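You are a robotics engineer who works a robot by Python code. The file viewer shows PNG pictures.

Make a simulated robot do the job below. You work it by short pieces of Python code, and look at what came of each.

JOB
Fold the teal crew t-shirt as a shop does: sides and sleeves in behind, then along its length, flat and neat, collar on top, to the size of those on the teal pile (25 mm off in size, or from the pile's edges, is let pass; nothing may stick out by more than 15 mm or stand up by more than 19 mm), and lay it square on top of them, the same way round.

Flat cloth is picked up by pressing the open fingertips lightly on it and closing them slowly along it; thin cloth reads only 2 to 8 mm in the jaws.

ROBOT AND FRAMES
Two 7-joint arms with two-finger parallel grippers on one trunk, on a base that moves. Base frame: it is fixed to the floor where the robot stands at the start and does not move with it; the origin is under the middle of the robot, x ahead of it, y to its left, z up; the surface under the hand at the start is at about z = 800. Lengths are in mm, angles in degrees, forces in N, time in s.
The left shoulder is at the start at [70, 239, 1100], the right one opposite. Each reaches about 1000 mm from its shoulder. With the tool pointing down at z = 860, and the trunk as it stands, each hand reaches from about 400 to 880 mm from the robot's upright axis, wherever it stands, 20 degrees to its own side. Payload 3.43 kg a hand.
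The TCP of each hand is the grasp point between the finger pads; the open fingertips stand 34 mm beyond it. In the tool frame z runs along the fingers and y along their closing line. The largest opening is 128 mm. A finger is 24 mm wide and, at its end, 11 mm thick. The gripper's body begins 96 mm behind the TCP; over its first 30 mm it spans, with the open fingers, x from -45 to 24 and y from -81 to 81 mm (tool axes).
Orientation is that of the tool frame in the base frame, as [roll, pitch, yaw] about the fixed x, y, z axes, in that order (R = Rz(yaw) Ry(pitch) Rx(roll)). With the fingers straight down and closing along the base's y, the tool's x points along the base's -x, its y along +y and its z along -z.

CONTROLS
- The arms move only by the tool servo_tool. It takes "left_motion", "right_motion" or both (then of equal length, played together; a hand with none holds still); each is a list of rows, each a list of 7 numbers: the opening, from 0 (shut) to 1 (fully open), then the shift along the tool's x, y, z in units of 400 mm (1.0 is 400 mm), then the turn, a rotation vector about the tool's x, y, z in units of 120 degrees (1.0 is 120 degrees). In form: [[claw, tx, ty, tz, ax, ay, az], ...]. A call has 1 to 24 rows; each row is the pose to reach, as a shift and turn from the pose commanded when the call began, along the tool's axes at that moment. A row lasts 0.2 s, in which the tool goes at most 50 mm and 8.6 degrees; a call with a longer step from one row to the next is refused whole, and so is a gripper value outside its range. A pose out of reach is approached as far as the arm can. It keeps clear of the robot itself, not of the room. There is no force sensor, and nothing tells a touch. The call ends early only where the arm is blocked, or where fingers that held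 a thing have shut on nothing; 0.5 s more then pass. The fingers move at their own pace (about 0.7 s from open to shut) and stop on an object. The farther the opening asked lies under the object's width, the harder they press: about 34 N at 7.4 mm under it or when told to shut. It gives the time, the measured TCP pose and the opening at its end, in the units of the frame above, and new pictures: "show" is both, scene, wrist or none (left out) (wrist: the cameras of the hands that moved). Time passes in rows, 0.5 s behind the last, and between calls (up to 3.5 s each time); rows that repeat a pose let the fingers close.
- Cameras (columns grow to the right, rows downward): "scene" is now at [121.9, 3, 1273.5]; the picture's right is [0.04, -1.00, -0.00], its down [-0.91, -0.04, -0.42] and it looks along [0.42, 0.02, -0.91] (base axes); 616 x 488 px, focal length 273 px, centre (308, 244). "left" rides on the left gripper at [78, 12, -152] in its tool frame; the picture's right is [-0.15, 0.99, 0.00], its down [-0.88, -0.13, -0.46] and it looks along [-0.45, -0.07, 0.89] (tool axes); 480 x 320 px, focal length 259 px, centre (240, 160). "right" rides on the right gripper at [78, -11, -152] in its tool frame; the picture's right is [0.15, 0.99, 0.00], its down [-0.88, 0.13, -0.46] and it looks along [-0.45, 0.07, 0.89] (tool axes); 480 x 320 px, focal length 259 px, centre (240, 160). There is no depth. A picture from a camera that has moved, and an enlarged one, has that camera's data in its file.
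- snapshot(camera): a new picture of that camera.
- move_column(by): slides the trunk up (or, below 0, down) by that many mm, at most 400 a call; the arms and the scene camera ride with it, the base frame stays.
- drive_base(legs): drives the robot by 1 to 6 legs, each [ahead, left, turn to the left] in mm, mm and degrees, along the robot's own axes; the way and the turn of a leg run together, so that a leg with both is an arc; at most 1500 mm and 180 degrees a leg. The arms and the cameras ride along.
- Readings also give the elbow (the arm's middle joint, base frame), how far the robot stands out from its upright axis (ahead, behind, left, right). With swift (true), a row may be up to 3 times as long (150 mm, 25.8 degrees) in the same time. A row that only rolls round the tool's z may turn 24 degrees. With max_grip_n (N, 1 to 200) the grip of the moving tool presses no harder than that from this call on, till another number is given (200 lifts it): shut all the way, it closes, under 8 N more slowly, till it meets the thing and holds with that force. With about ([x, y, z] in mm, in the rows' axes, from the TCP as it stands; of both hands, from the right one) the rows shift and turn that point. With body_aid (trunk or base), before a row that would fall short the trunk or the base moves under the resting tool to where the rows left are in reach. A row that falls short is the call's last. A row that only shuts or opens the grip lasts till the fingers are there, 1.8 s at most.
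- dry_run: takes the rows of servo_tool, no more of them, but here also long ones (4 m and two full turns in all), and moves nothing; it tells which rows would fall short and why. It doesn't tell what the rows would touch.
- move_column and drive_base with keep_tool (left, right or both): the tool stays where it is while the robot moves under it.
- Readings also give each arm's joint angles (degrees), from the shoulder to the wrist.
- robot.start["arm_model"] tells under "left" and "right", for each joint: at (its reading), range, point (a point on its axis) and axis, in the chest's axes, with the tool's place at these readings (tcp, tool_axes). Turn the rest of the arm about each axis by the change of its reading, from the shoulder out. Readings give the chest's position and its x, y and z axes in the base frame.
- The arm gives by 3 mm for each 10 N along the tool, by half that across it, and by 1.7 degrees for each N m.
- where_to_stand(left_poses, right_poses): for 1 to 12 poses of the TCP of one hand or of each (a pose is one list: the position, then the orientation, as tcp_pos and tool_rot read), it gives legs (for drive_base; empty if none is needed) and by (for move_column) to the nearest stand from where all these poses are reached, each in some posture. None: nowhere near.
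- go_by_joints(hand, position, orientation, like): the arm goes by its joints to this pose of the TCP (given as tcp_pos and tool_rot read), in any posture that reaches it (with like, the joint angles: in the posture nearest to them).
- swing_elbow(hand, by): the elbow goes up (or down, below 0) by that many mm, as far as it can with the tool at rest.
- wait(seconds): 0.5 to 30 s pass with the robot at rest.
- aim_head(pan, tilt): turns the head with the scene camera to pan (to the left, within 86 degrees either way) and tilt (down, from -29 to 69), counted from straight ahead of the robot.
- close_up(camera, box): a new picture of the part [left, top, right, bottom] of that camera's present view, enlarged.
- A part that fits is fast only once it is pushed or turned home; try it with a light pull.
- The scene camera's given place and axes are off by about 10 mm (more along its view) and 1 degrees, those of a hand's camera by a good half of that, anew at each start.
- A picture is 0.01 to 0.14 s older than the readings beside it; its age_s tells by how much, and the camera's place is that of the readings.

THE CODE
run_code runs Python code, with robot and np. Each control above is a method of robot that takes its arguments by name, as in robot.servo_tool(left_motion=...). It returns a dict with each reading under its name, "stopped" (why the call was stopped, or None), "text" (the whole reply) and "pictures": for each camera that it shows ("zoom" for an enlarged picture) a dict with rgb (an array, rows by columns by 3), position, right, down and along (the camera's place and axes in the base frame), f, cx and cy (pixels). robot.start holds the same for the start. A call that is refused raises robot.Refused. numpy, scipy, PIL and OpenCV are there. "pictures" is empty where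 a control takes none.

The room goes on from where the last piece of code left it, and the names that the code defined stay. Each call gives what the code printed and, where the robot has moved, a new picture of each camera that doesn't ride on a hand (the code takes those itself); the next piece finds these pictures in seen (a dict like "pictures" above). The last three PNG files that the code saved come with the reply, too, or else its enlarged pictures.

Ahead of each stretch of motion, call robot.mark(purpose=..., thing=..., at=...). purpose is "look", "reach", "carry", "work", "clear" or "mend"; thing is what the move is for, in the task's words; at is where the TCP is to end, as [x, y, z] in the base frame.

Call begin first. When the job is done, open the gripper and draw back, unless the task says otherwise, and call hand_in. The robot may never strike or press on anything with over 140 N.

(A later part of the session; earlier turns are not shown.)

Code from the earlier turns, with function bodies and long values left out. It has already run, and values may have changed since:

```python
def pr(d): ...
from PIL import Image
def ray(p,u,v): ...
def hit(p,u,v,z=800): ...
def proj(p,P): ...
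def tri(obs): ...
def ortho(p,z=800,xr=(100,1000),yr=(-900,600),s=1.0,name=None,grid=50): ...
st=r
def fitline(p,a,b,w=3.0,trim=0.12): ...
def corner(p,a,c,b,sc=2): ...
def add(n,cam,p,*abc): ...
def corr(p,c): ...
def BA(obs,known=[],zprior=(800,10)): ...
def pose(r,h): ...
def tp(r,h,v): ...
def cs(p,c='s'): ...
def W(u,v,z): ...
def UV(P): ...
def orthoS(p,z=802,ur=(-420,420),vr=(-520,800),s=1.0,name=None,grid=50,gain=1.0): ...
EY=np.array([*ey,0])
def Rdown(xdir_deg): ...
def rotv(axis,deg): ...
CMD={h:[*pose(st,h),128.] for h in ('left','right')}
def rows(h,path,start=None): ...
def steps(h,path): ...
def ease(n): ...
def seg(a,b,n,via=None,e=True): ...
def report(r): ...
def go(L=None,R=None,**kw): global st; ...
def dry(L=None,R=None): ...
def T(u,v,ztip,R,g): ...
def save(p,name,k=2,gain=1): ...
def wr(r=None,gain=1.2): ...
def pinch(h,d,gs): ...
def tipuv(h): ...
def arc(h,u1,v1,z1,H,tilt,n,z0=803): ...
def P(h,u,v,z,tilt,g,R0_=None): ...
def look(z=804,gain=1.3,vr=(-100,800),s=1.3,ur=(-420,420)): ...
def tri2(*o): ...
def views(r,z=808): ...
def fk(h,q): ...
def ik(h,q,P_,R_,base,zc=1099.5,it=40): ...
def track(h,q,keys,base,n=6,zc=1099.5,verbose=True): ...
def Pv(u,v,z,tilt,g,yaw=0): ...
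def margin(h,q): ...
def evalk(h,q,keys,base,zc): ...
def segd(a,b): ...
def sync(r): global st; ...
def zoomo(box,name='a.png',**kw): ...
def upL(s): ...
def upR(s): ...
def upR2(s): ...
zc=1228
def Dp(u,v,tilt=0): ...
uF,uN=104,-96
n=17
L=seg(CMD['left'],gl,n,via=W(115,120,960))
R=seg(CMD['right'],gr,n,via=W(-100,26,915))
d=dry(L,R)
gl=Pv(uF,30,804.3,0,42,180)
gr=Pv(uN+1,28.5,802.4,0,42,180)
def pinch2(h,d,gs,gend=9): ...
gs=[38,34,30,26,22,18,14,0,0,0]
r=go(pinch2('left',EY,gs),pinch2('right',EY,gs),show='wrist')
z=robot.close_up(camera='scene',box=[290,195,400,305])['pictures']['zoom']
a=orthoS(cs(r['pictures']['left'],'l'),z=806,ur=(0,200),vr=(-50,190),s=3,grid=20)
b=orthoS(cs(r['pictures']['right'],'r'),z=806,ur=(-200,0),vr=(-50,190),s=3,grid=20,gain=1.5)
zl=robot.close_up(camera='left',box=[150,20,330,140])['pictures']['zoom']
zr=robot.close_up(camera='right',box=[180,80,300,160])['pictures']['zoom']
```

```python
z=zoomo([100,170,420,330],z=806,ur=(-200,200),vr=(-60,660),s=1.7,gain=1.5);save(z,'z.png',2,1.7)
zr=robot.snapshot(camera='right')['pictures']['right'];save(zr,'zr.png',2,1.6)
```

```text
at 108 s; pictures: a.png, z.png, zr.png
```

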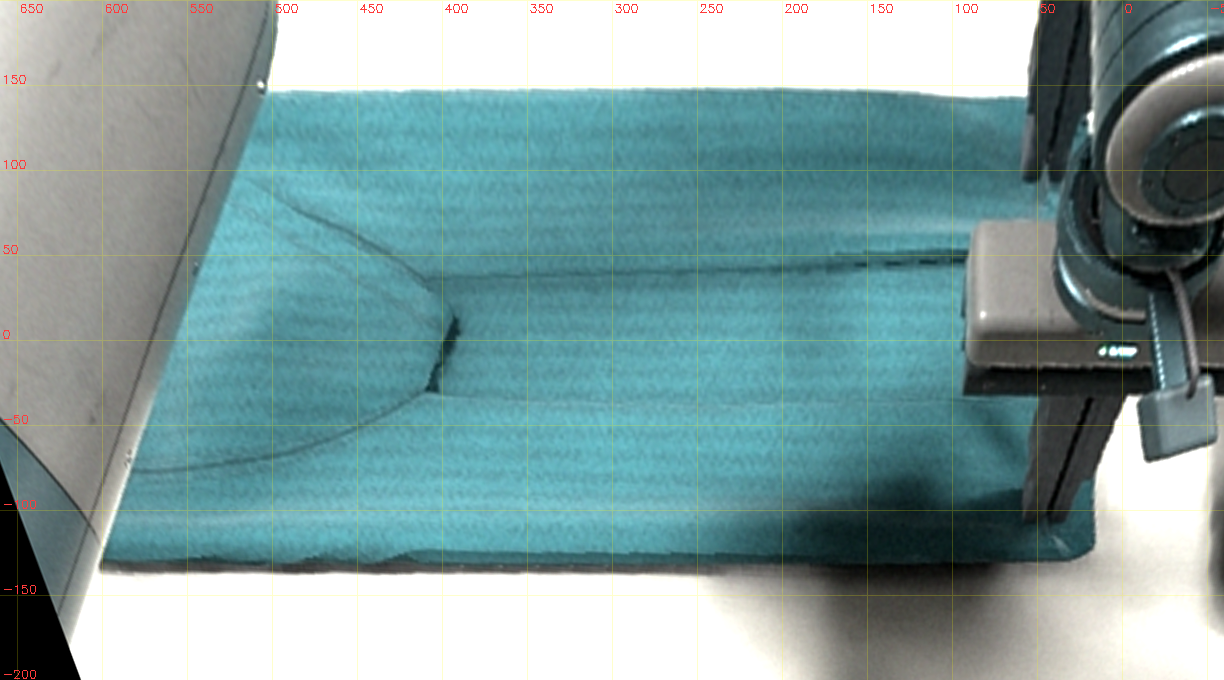

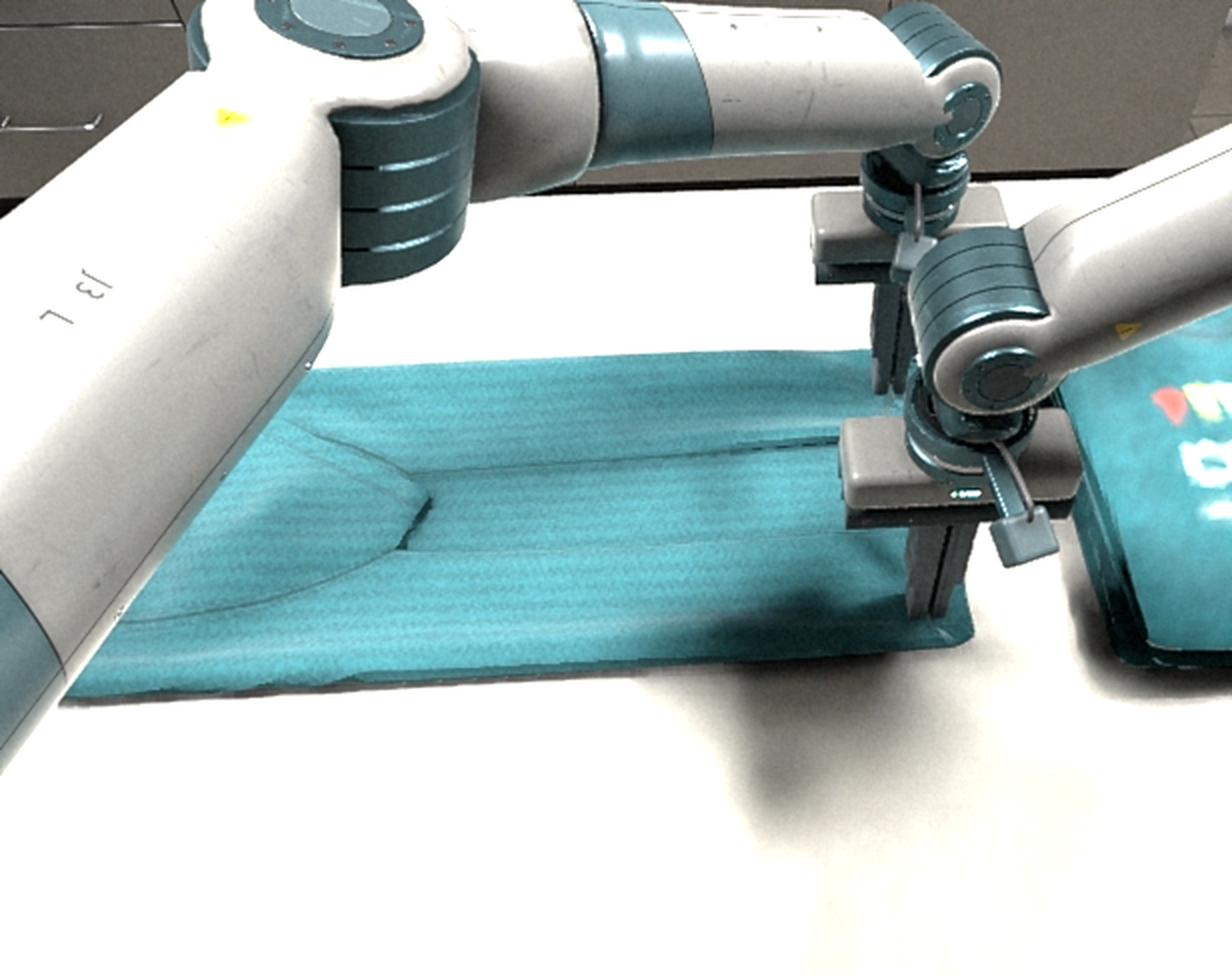

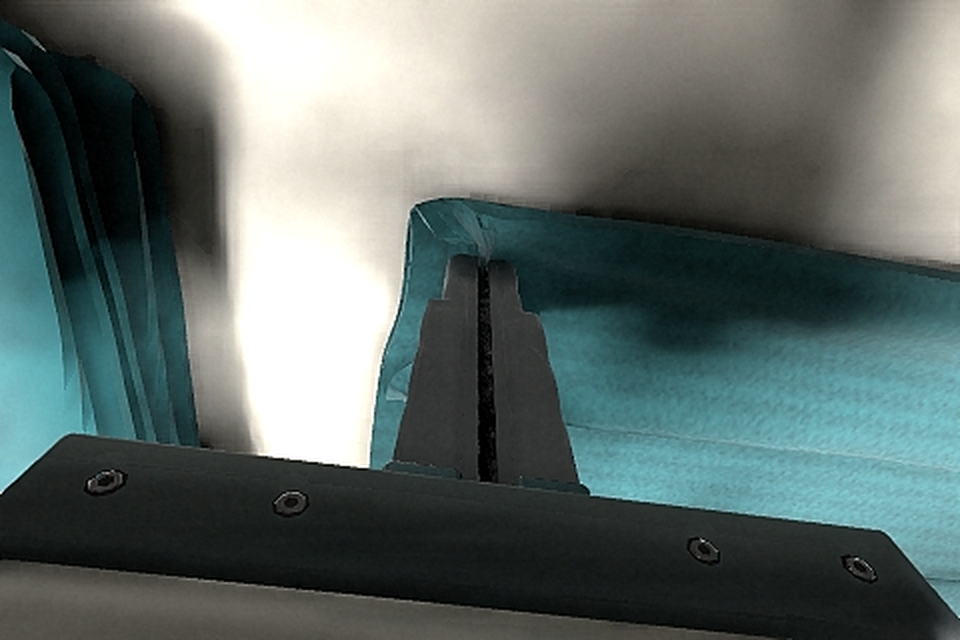

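```python
L=seg(CMD['left'],Pv(uF+4,66,857,0,0,180),6,via=W(uF,48,870));R=seg(CMD['right'],Pv(uN-3,65,855,0,0,180),6,via=W(uN,47,868))
robot.mark(purpose='work',thing='fold the t-shirt along its length',at=list(L[-1][0]))
r=go(L,R,show='wrist')
save(r['pictures']['left'],'zl.png',2,1.3);save(r['pictures']['right'],'zr.png',2,1.6)
z=robot.close_up(camera='scene',box=[260,185,400,310])['pictures']['zoom'];save(z,'z.png',2,1.8)
```

```text
left tip uvz [108.2  66.8] 855.4 err [ 0.2  0.7 -1.6] ang 0.2 grip 2.2 J [88.9, 0.2, -105.9, 60.8, 96.8, -75.6, 64.5]
right tip uvz [-100.1   65.5] 855.8 err [-1.1  0.2  0.8] ang 0.4 grip 2.2 J [101.5, 21.7, -121.1, 118.6, -93.7, 61.2, -89.5]
t 109.8 stopped None base [-69.0, -203.7, -0.1] chest [-63.2, -204.3, 1225.8]
at 110 s; pictures: scene, zl.png, zr.png, z.png
```

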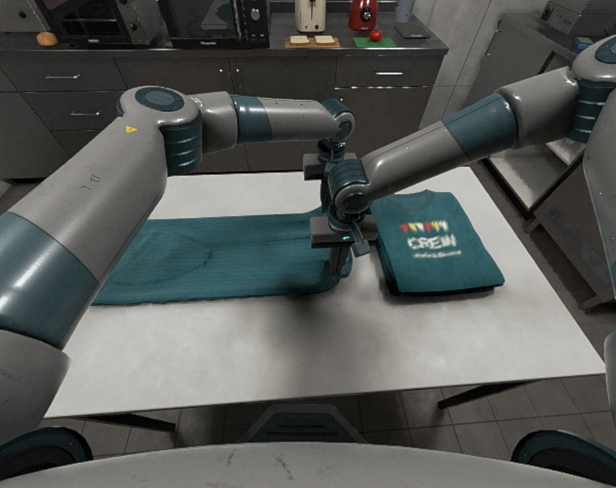

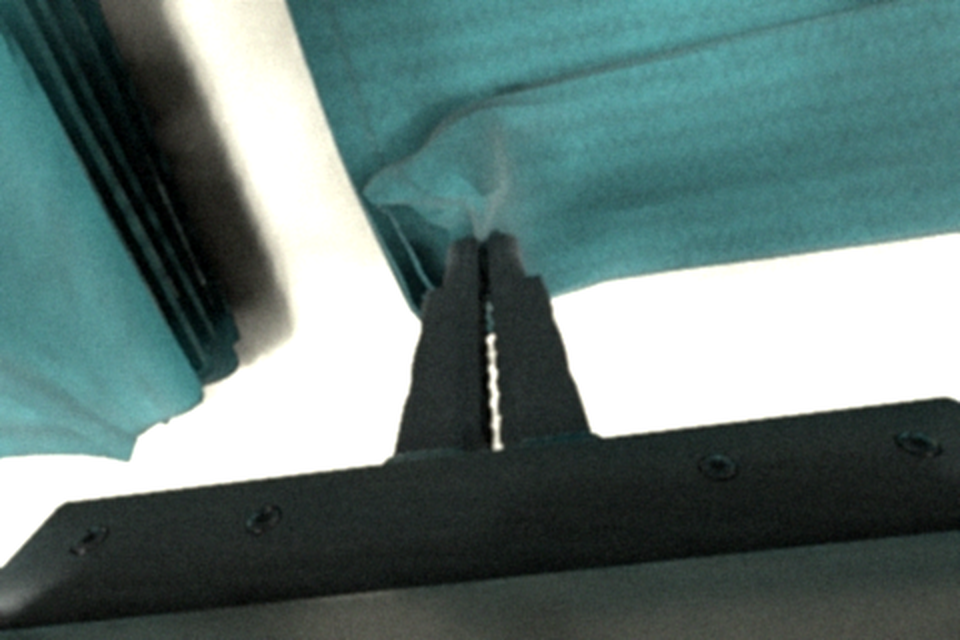

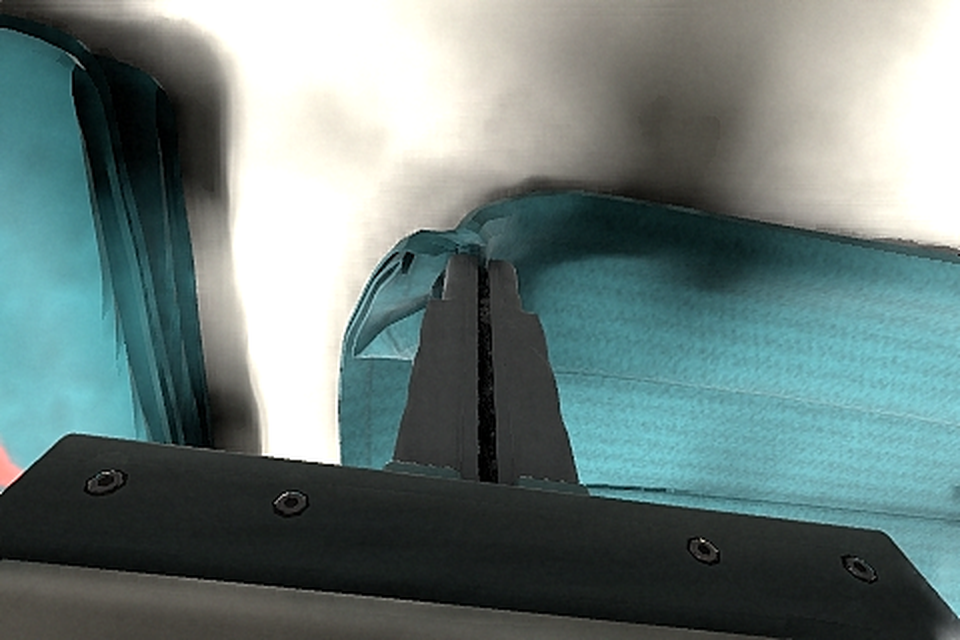

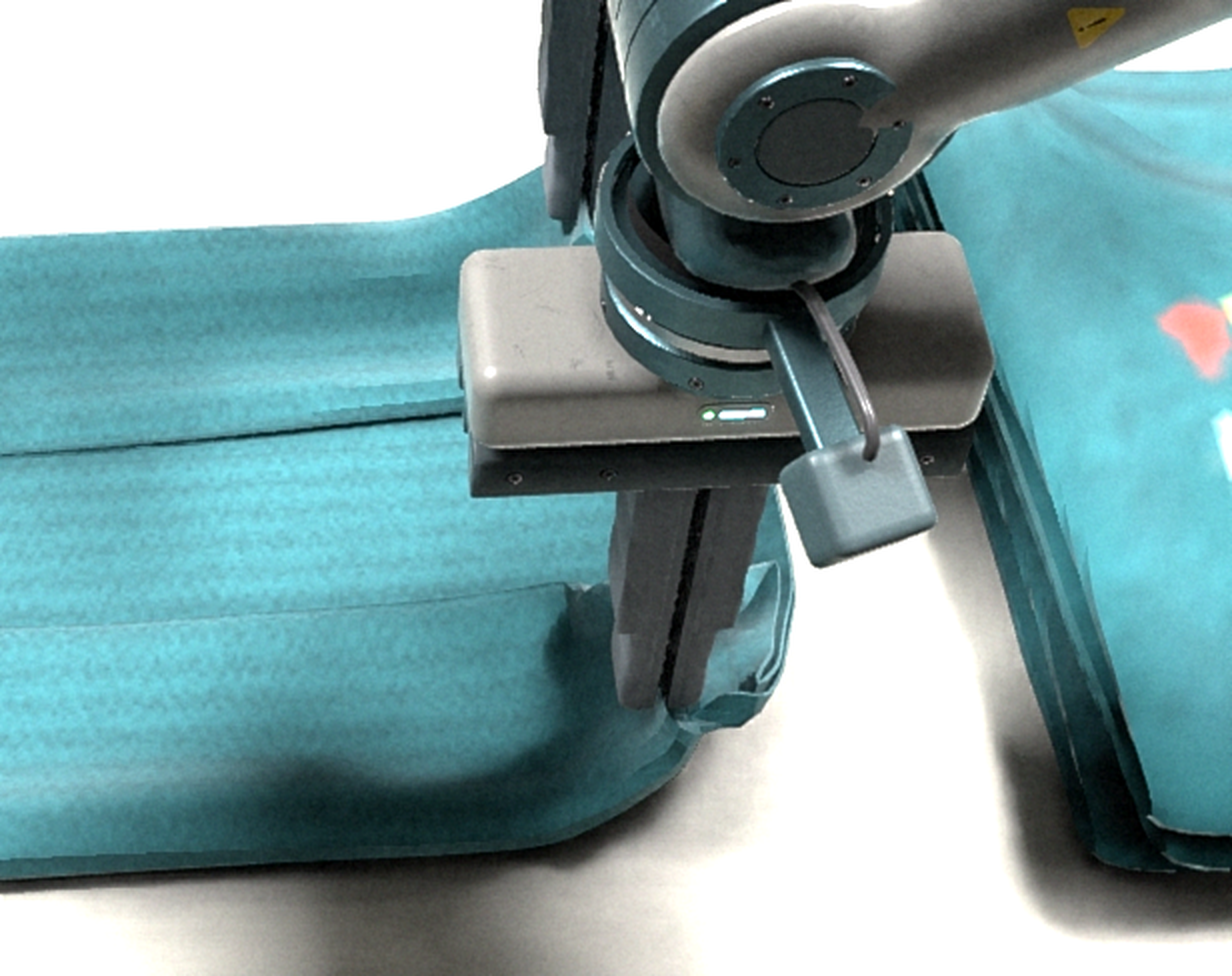

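```python
gl=Pv(uF,46.5,805.3,0,0,180);gr=Pv(uN+1,45,803.5,0,0,180)
L=seg(CMD['left'],gl,6,via=W(uF,46,865));R=seg(CMD['right'],gr,6,via=W(uN,45,863))
for g in (14,22,30,38,42):
    L.append([gl[0]-EY*(g-9)/2,gl[1],g]);R.append([gr[0]-EY*(g-9)/2,gr[1],g])
L.append(list(L[-1]));R.append(list(R[-1]))
hl=Pv(126,26,832,0,36,180);hr=Pv(-118,25,832,0,36,180)
L+=seg(L[-1],hl,5,via=L[-1][0]+[0,0,35]);R+=seg(R[-1],hr,5,via=R[-1][0]+[0,0,35])
print(steps('left',L),steps('right',R));d=dry(L,R)
if 'every row' in d['text']:
    robot.mark(purpose='mend',thing='hem of the teal t-shirt: grip anew at the side folds',at=list(hl[0]))
    r=go(L,R,show='wrist')
    a=orthoS(cs(r['pictures']['left'],'l'),z=806,ur=(0,200),vr=(-50,150),s=3,grid=20);b=orthoS(cs(r['pictures']['right'],'r'),z=806,ur=(-200,0),vr=(-50,150),s=3,grid=20,gain=1.5)
    Image.fromarray(np.hstack([a,b])).save('b.png')
    z=robot.close_up(camera='scene',box=[260,185,400,310])['pictures']['zoom'];save(z,'z.png',2,1.8)
    wr(gain=1.5)
```

```text
(np.float64(12.6), np.float64(0.0)) (np.float64(12.6), np.float64(0.0))
every row is in reach
left tip uvz [125.9  26.4] 830.3 err [-0.1  0.3 -1.7] ang 0.1 grip 35.9 J [84.3, -8.2, -104.1, 44.6, 95.3, -76.5, 57.4]
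right tip uvz [-119.2   25.2] 832.6 err [-1.2 -0.1  0.6] ang 0.4 grip 35.1 J [100.3, 26.4, -124.9, 122.5, -99.2, 59.3, -88.7]
t 114.3 stopped None base [-69.0, -203.7, -0.1] chest [-63.3, -204.9, 1227.7]
at 114 s; pictures: scene, b.png, z.png, w.png
```

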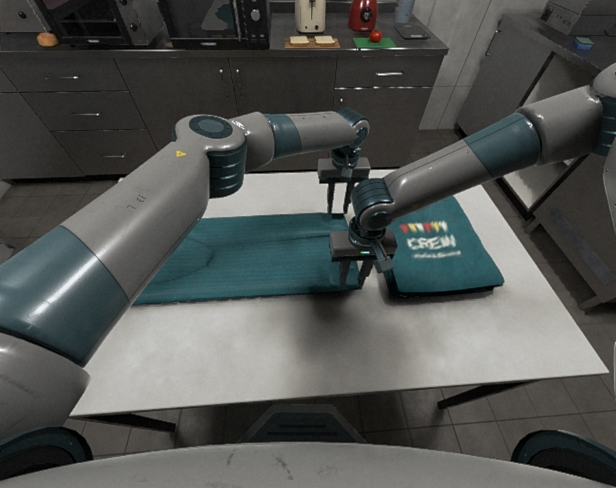

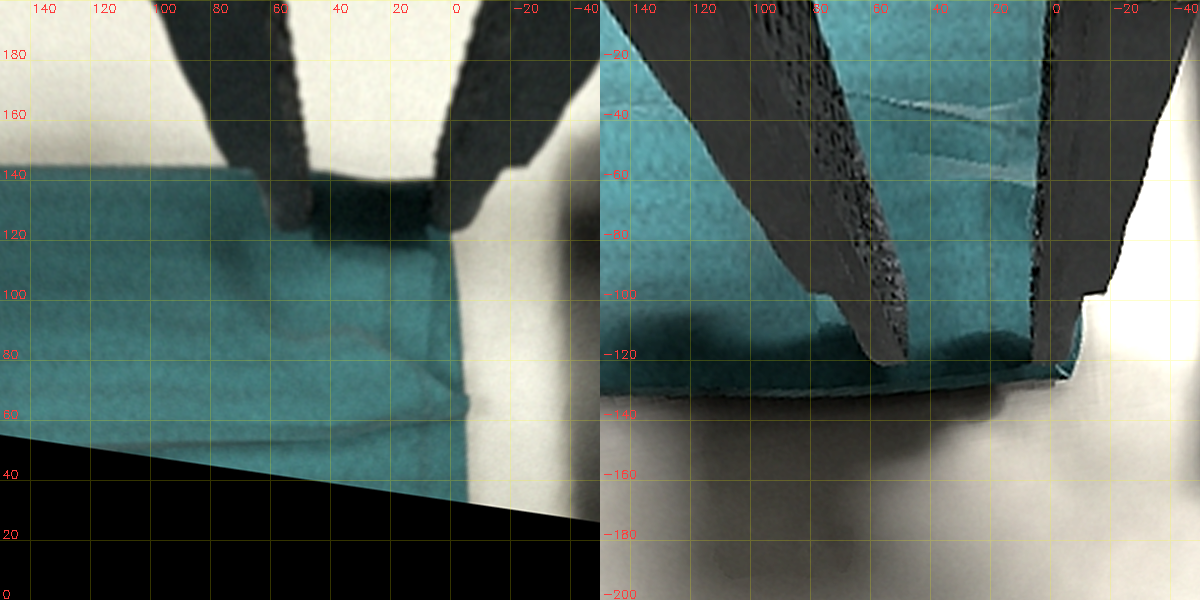

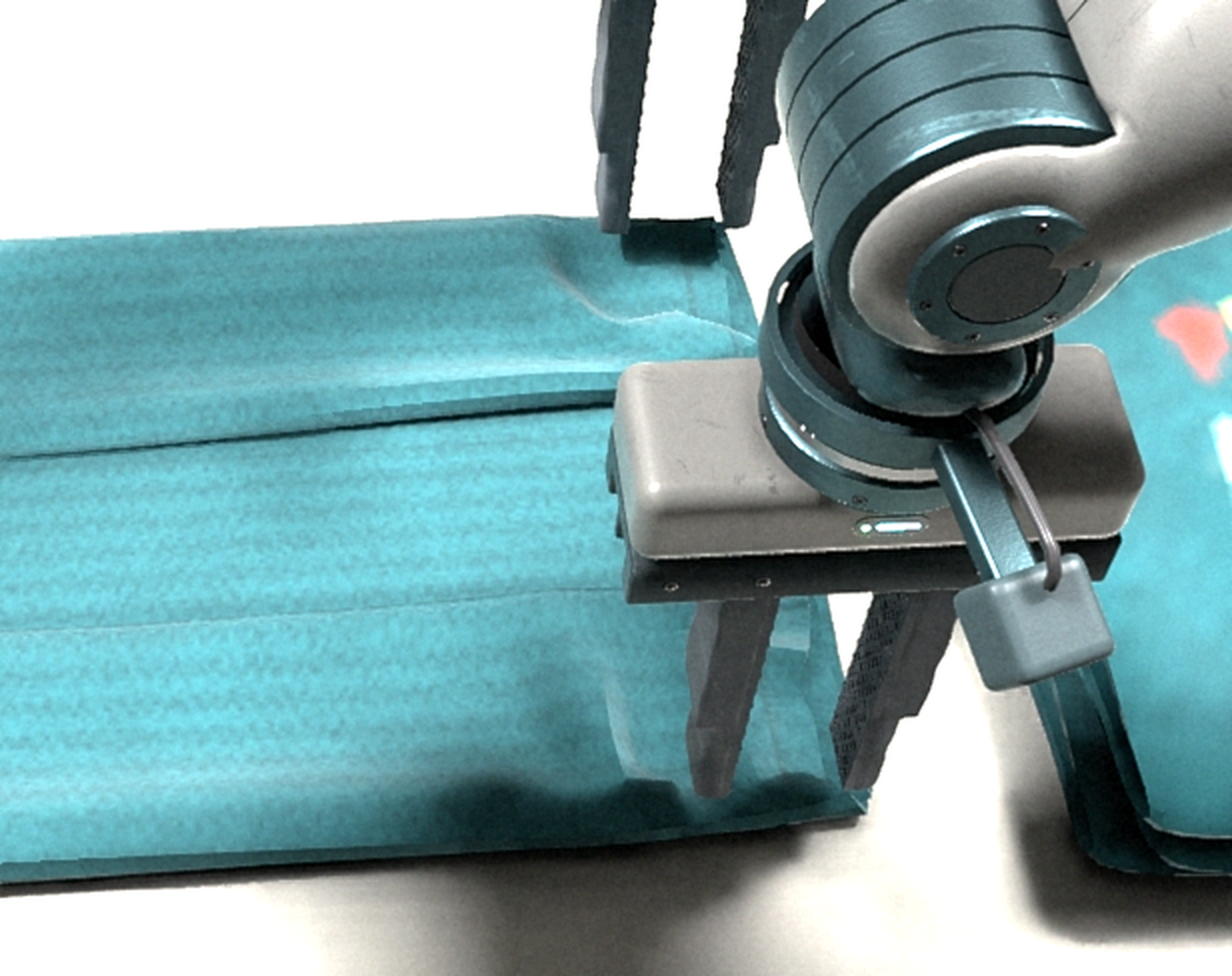

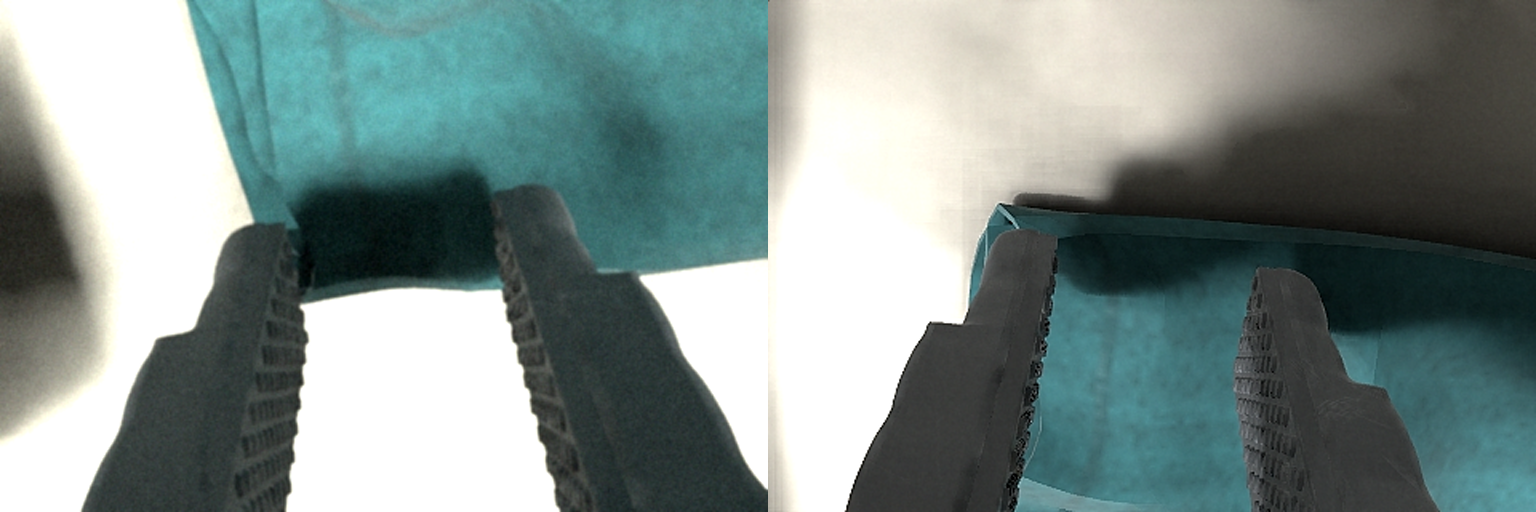

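```python
gl=Pv(131,29,804.0,0,38,180);gr=Pv(-121,23,802.0,0,38,180)
L=seg(CMD['left'],gl,5);R=seg(CMD['right'],gr,5)
d=dry(L,R)
if 'every row' in d['text']:
    robot.mark(purpose='reach',thing='hem corners of the teal t-shirt',at=list(gl[0]))
    r=go(L,R)
    gs=[34,30,26,22,18,14,0,0,0]
    r=go(pinch2('left',EY,gs,12),pinch2('right',EY,gs,12),show='wrist')
    wr(gain=1.6)
    z=robot.close_up(camera='scene',box=[290,195,400,305])['pictures']['zoom'];save(z,'z.png',2,1.8)
```

```text
every row is in reach
left tip uvz [130.9  29.1] 805.4 err [-0.2  0.1  1.4] ang 0.2 grip 35.9 J [82.3, -9.8, -106.1, 39.9, 96.3, -74.5, 54.5]
right tip uvz [-122.1   23.6] 804.7 err [-1.2  0.4  2.7] ang 0.4 grip 37.4 J [97.0, 26.1, -126.0, 121.2, -102.9, 58.5, -87.7]
t 116.3 stopped None base [-69.0, -203.7, -0.1] chest [-64.9, -204.7, 1228.3]
left tip uvz [131.3  42.7] 805.4 err [0.2 0.6 1.4] ang 0.3 grip 3.7 J [82.7, -7.3, -106.1, 43.8, 95.5, -74.2, 56.0]
right tip uvz [-122.    36.6] 804.6 err [-1.1  0.3  2.6] ang 0.4 grip 2.2 J [96.5, 24.5, -125.3, 120.7, -102.8, 58.9, -86.7]
t 120.9 stopped None base [-69.0, -203.7, -0.1] chest [-64.6, -204.5, 1228.2]
at 121 s; pictures: scene, w.png, z.png
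```

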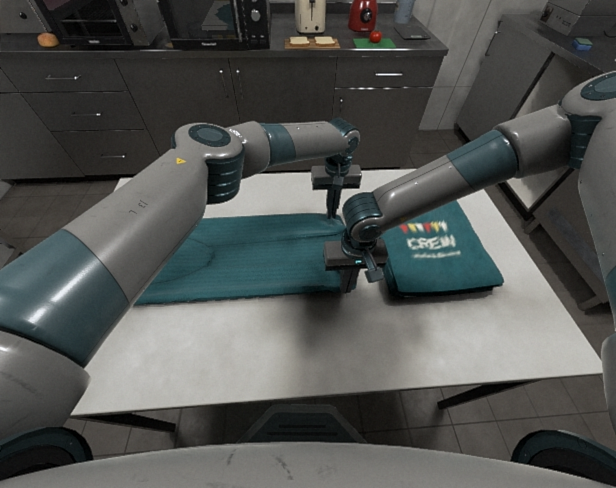

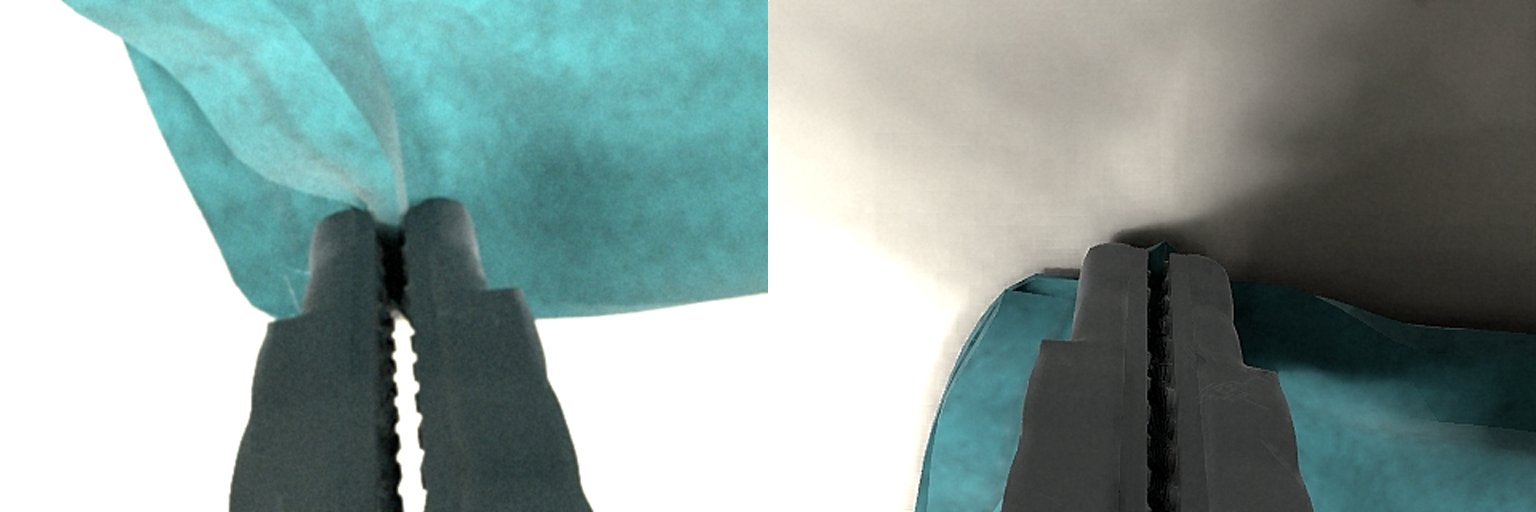

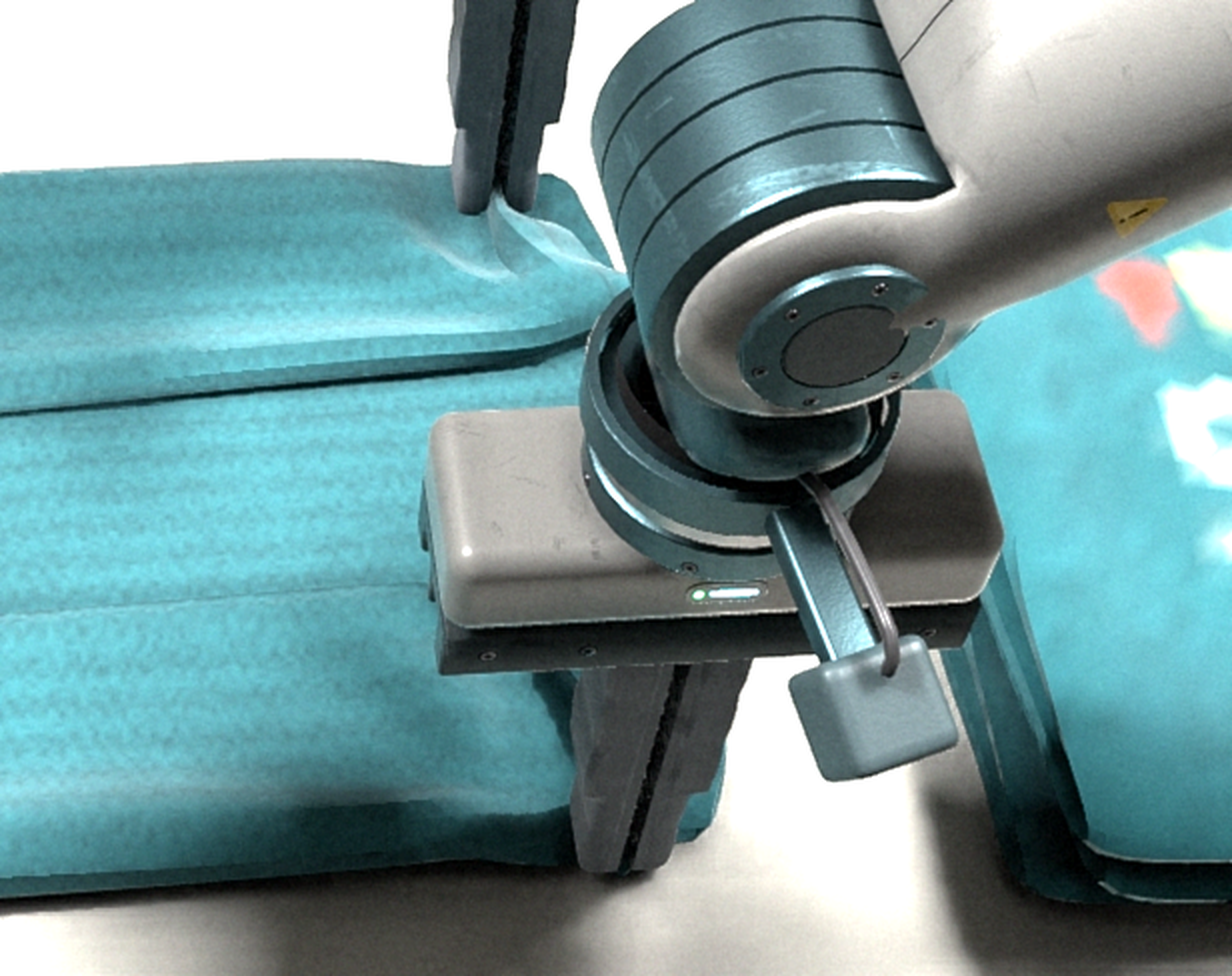

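```python
L=seg(CMD['left'],Pv(135,118,892,-8,0,180),8,via=W(132,55,895));R=seg(CMD['right'],Pv(-125,113,890,-8,0,180),8,via=W(-122,50,893))
d=dry(L,R)
robot.mark(purpose='work',thing='fold the t-shirt along its length',at=list(Pv(135,640,825,0,0,180)[0]))
r=go(L,R,show='wrist')
save(r['pictures']['left'],'zl.png',2,1.3);save(r['pictures']['right'],'zr.png',2,1.6)
z=robot.close_up(camera='scene',box=[230,175,400,320])['pictures']['zoom'];save(z,'z.png',2,1.8)
```

```text
every row is in reach
left tip uvz [134.8 118.9] 890.7 err [-0.2  0.6 -1.3] ang 0.5 grip 3.3 J [90.1, 10.7, -101.7, 67.1, 98.5, -72.6, 59.5]
right tip uvz [-126.4  113.3] 890.7 err [-1.1 -0.1  0.7] ang 0.7 grip 2.2 J [104.7, 10.5, -117.8, 117.7, -86.8, 68.8, -82.0]
t 123.7 stopped None base [-69.0, -203.7, -0.1] chest [-63.2, -203.5, 1227.7]
at 124 s; pictures: scene, zl.png, zr.png, z.png
```

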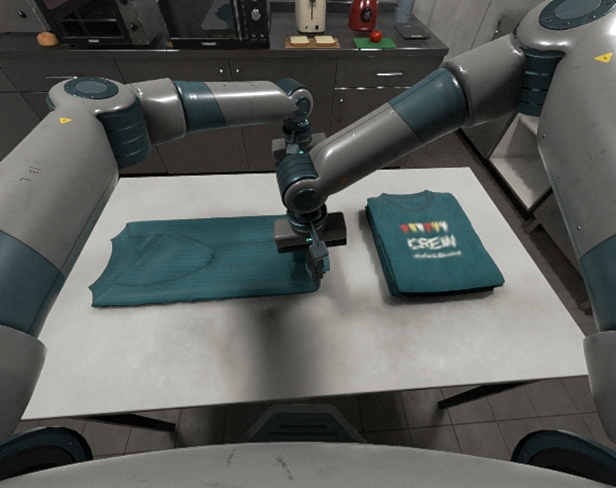

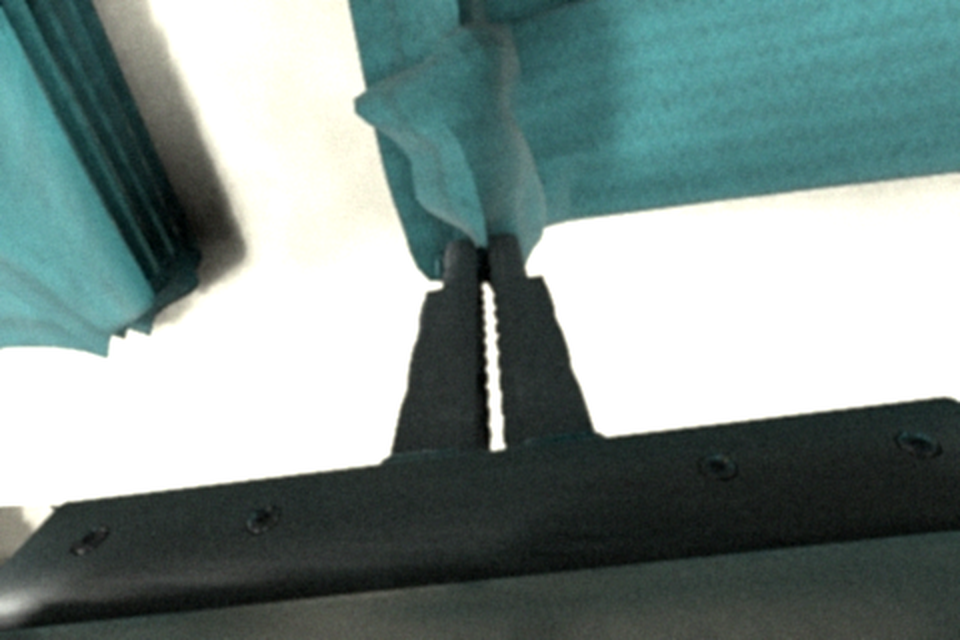

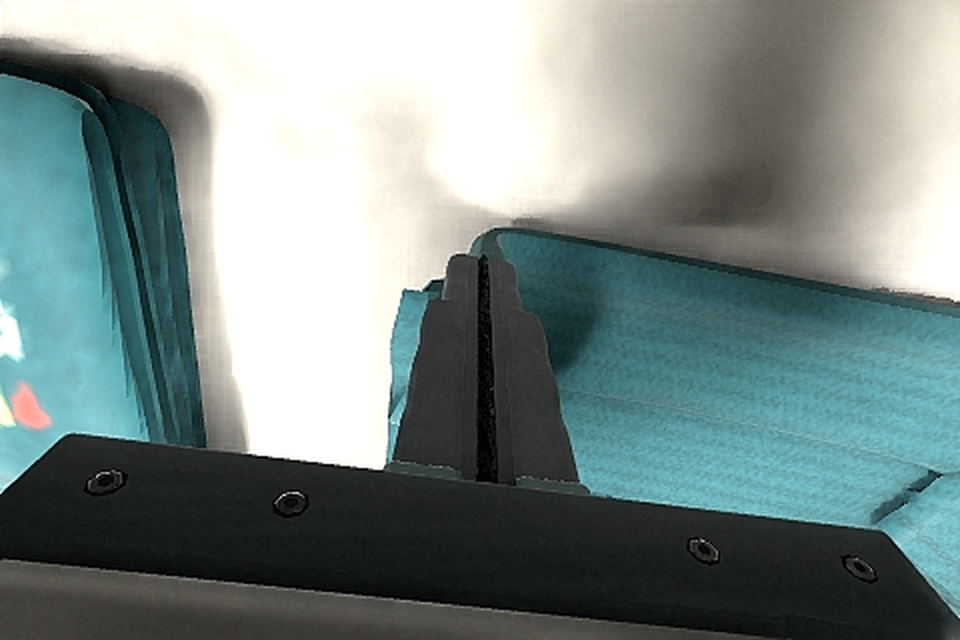

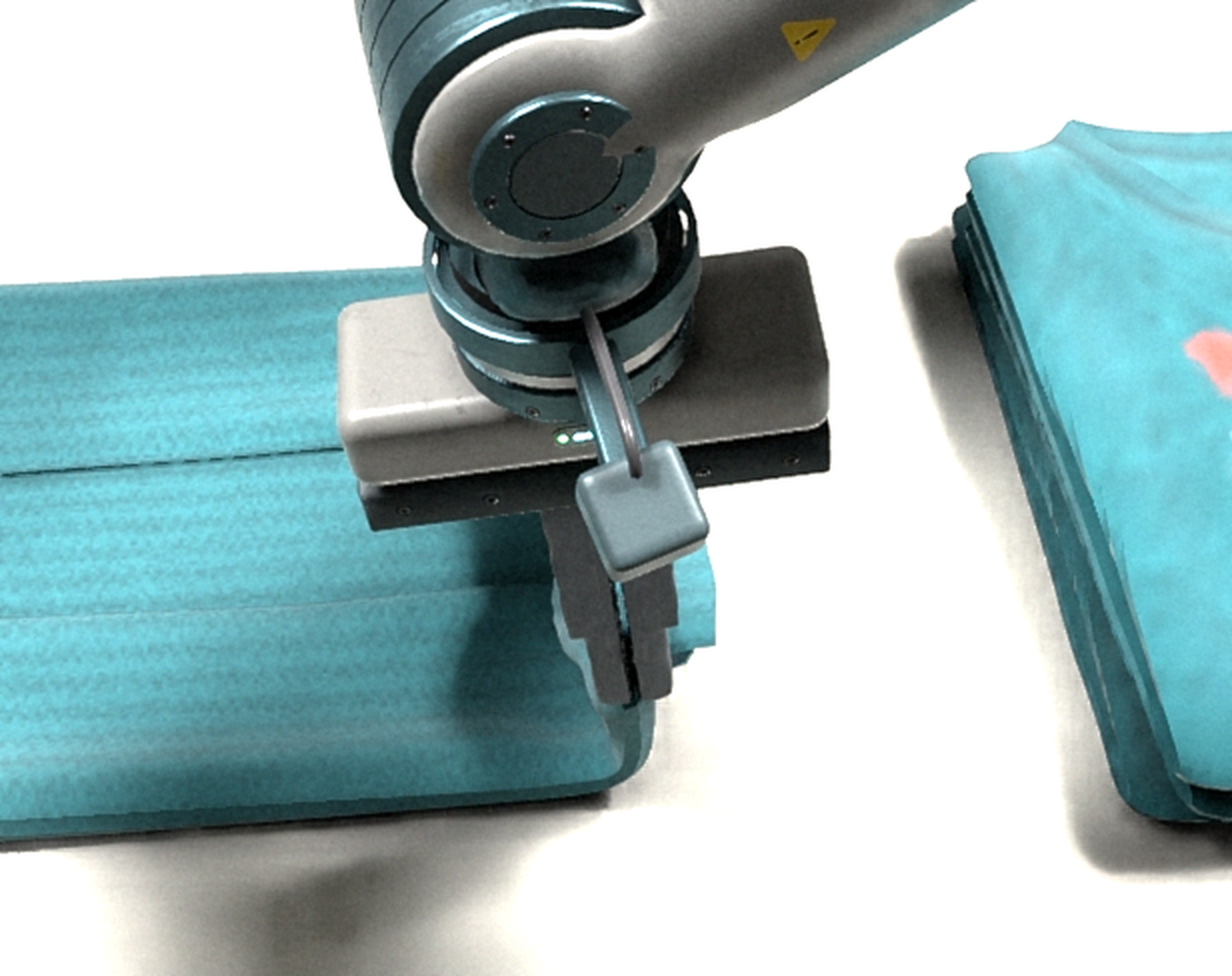

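```python
z=zoomo([60,190,260,330],z=803,ur=(-200,200),vr=(300,760),s=2,gain=1.3,grid=20)
def Dpath(h,pts,n):
    pts=np.array(pts,float);d=np.r_[0,np.cumsum(np.linalg.norm(np.diff(pts[:,:3],axis=0),axis=1))];d/=d[-1]
    return [Pv(*[np.interp(s,d,pts[:,i]) for i in range(4)],0,180) for s in ease(n)]
L=Dpath('left',[(135,118,892,-8),(135,295,1068,-4),(135,320,1080,-3),(135,345,1068,-2),(135,375,1042,0)],13)
R=Dpath('right',[(-125,113,890,-8),(-125,290,1066,-4),(-125,315,1078,-3),(-125,340,1066,-2),(-125,370,1040,0)],13)
print(steps('left',L),steps('right',R));d=dry(L,R)
```

```text
(np.float64(36.1), np.float64(1.1)) (np.float64(36.1), np.float64(1.1))
every row is in reach
at 124 s; pictures: scene, a.png
```

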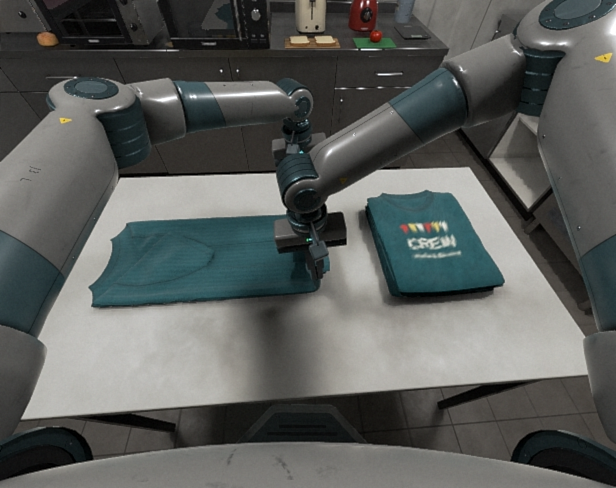

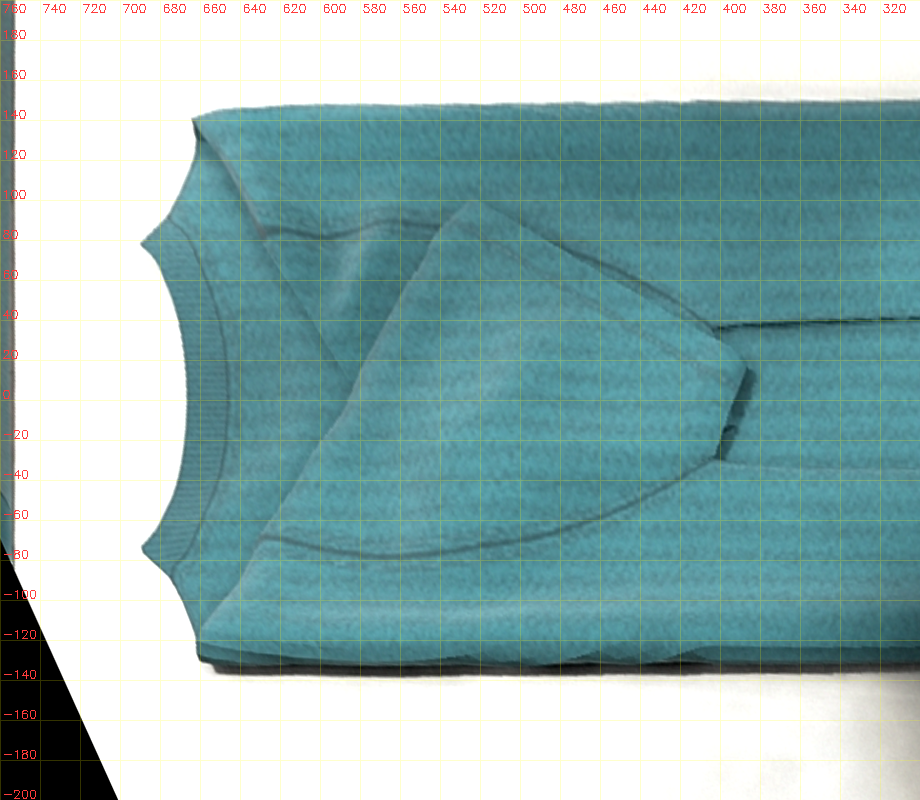

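```python
r=go(L,R,show='wrist')
save(r['pictures']['left'],'zl.png',2,1.3)
z=robot.snapshot(camera='scene')['pictures']['scene'];save(z,'z.png',2,1.5)
qa=st['left_joint angles'];qb=st['right_joint angles']
for base in [(-100,100,0),(-110,90,0),(-120,100,0),(-100,70,0)]:
    a2=evalk('left',qa,[CMD['left'],Pv(135,620,830,-10,0,180),Pv(135,670,818,0,0,180),Pv(100,335,810,0,0,180)],base,zc)
    b2=evalk('right',qb,[CMD['right'],Pv(-125,615,830,-10,0,180),Pv(-125,665,818,0,0,180),Pv(-100,335,810,0,0,180)],base,zc)
    print('B4',base,a2[1:3],b2[1:3],[segd(x,y) for x,y in zip(a2[3],b2[3])])
```

```text
left tip uvz [134.4 376.3] 1041.1 err [-0.8  1.2 -0.9] ang 0.2 grip 3.3 J [104.9, 35.3, -102.0, 80.8, 102.1, -88.7, 48.6]
right tip uvz [-126.6  370.4] 1041.2 err [-1.5  0.3  1.2] ang 0.5 grip 2.2 J [112.6, -13.7, -99.4, 88.8, -67.0, 76.4, -86.8]
t 127.3 stopped None base [-69.0, -203.7, -0.1] chest [-63.6, -201.1, 1226.9]
B4 (-100, 100, 0) (np.float64(0.2), array([ 69.,  15.,  39.,  45.,  59.,  25., 111.])) (np.float64(0.2), array([53.,  6., 10., 23., 71., 42., 75.])) [198, 184, 185, 163]
B4 (-110, 90, 0) (np.float64(0.2), array([ 70.,  16.,  40.,  42.,  59.,  25., 114.])) (np.float64(0.2), array([53.,  5.,  9., 26., 73., 41., 74.])) [190, 175, 177, 159]
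B4 (-120, 100, 0) (np.float64(0.2), array([ 70.,  12.,  40.,  35.,  59.,  24., 116.])) (np.float64(0.2), array([54.,  7., 11., 27., 73., 42., 72.])) [179, 172, 174, 150]
B4 (-100, 70, 0) (np.float64(0.2), array([ 69.,  20.,  40.,  50.,  59.,  26., 111.])) (np.float64(0.2), array([53.,  3.,  5., 26., 76., 39., 77.])) [200, 175, 177, 166]
at 127 s; pictures: scene, zl.png, z.png
```

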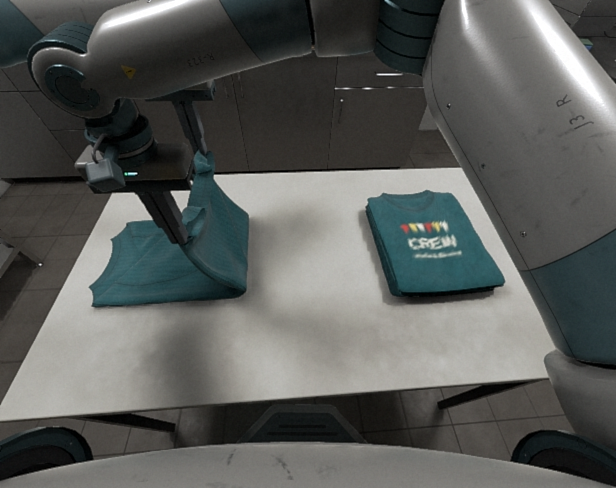

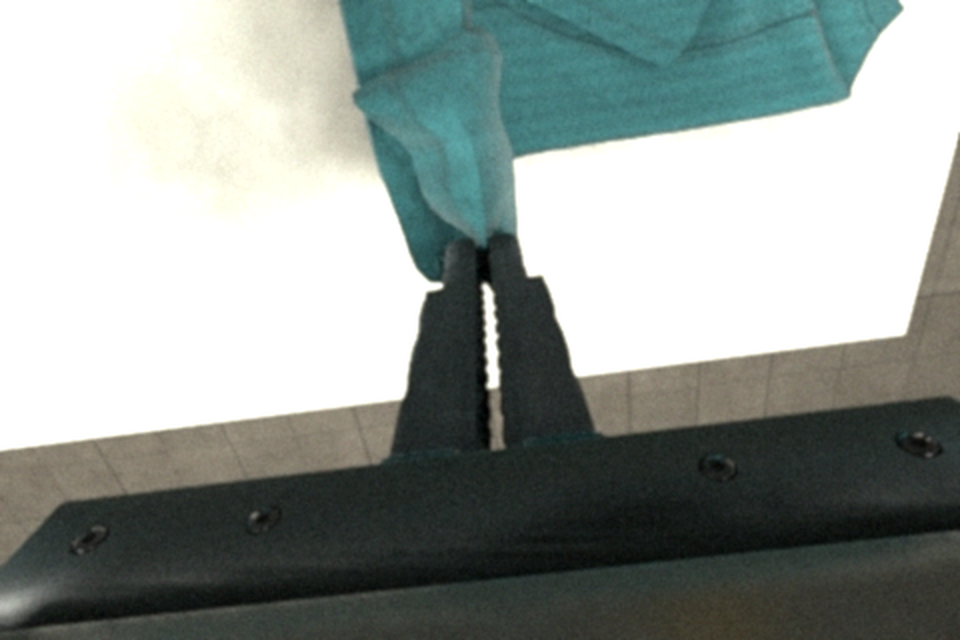

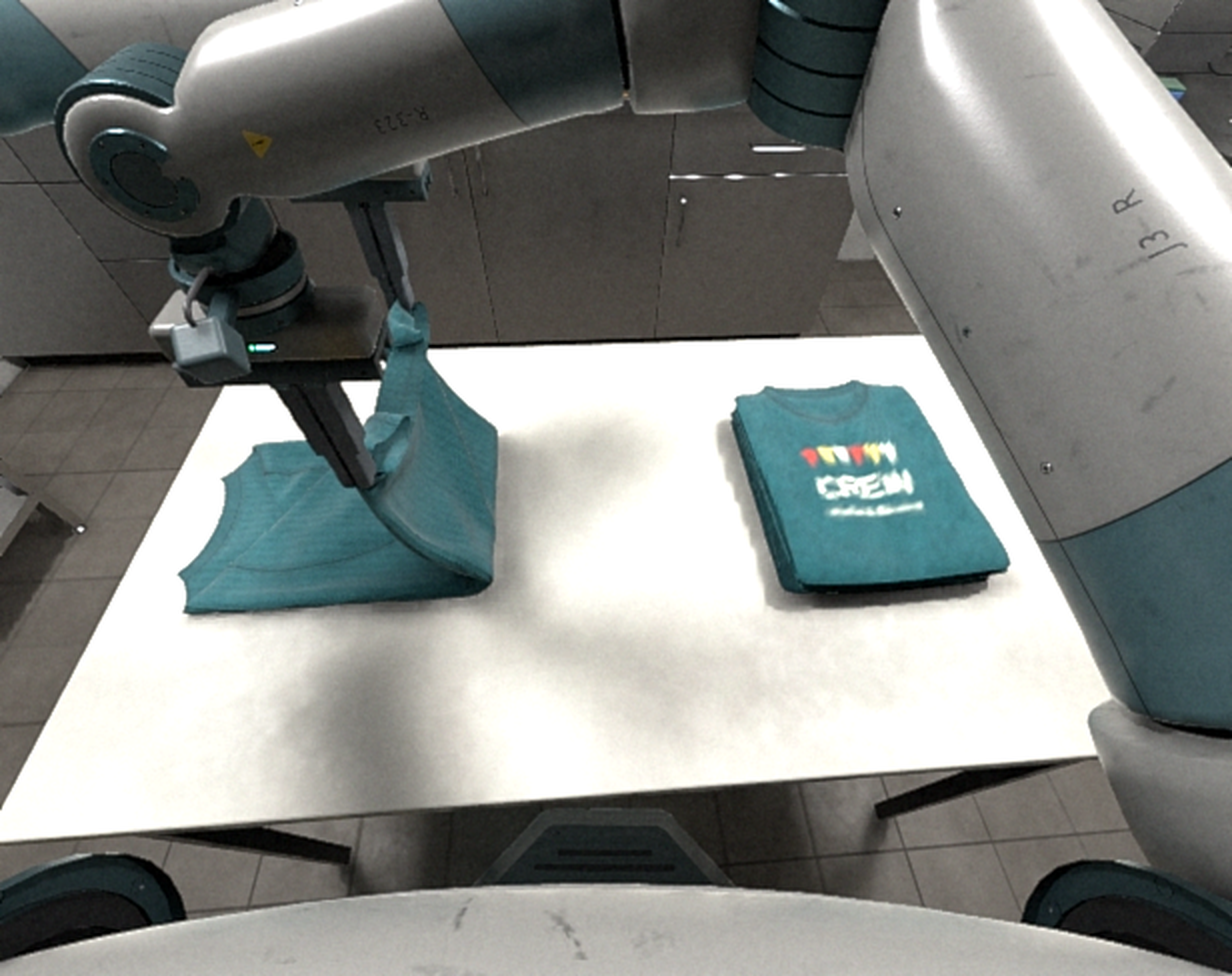

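```python
r=robot.drive_base(legs=[[-36,285,0]],keep_tool='both');report(r);sync(r)
z=robot.snapshot(camera='scene')['pictures']['scene'];save(z,'z.png',2,1.5)
L=Dpath('left',[(*tipuv('left'),0),(135,590,852,-8),(135,606,838,-10)],13)
R=Dpath('right',[(*tipuv('right'),0),(-126,586,850,-8),(-126,602,836,-10)],13)
print(steps('left',L),steps('right',R));d=dry(L,R)
```

```text
left tip uvz [136.2 376.8] 1041.7 err [ 1.   1.8 -0.3] ang 0.2 grip 3.3 J [101.5, -0.2, -99.3, 51.8, 104.4, -89.8, 55.4]
right tip uvz [-125.1  372.5] 1042.0 err [-0.1  2.4  2. ] ang 0.5 grip 2.2 J [114.5, 24.6, -104.7, 120.0, -72.3, 75.8, -94.4]
t 133.9 stopped None base [-99.6, 91.6, -0.4] chest [-97.7, 86.7, 1227.2]
(np.float64(32.7), np.float64(1.1)) (np.float64(32.9), np.float64(1.1))
every row is in reach
at 134 s; pictures: scene, z.png
```

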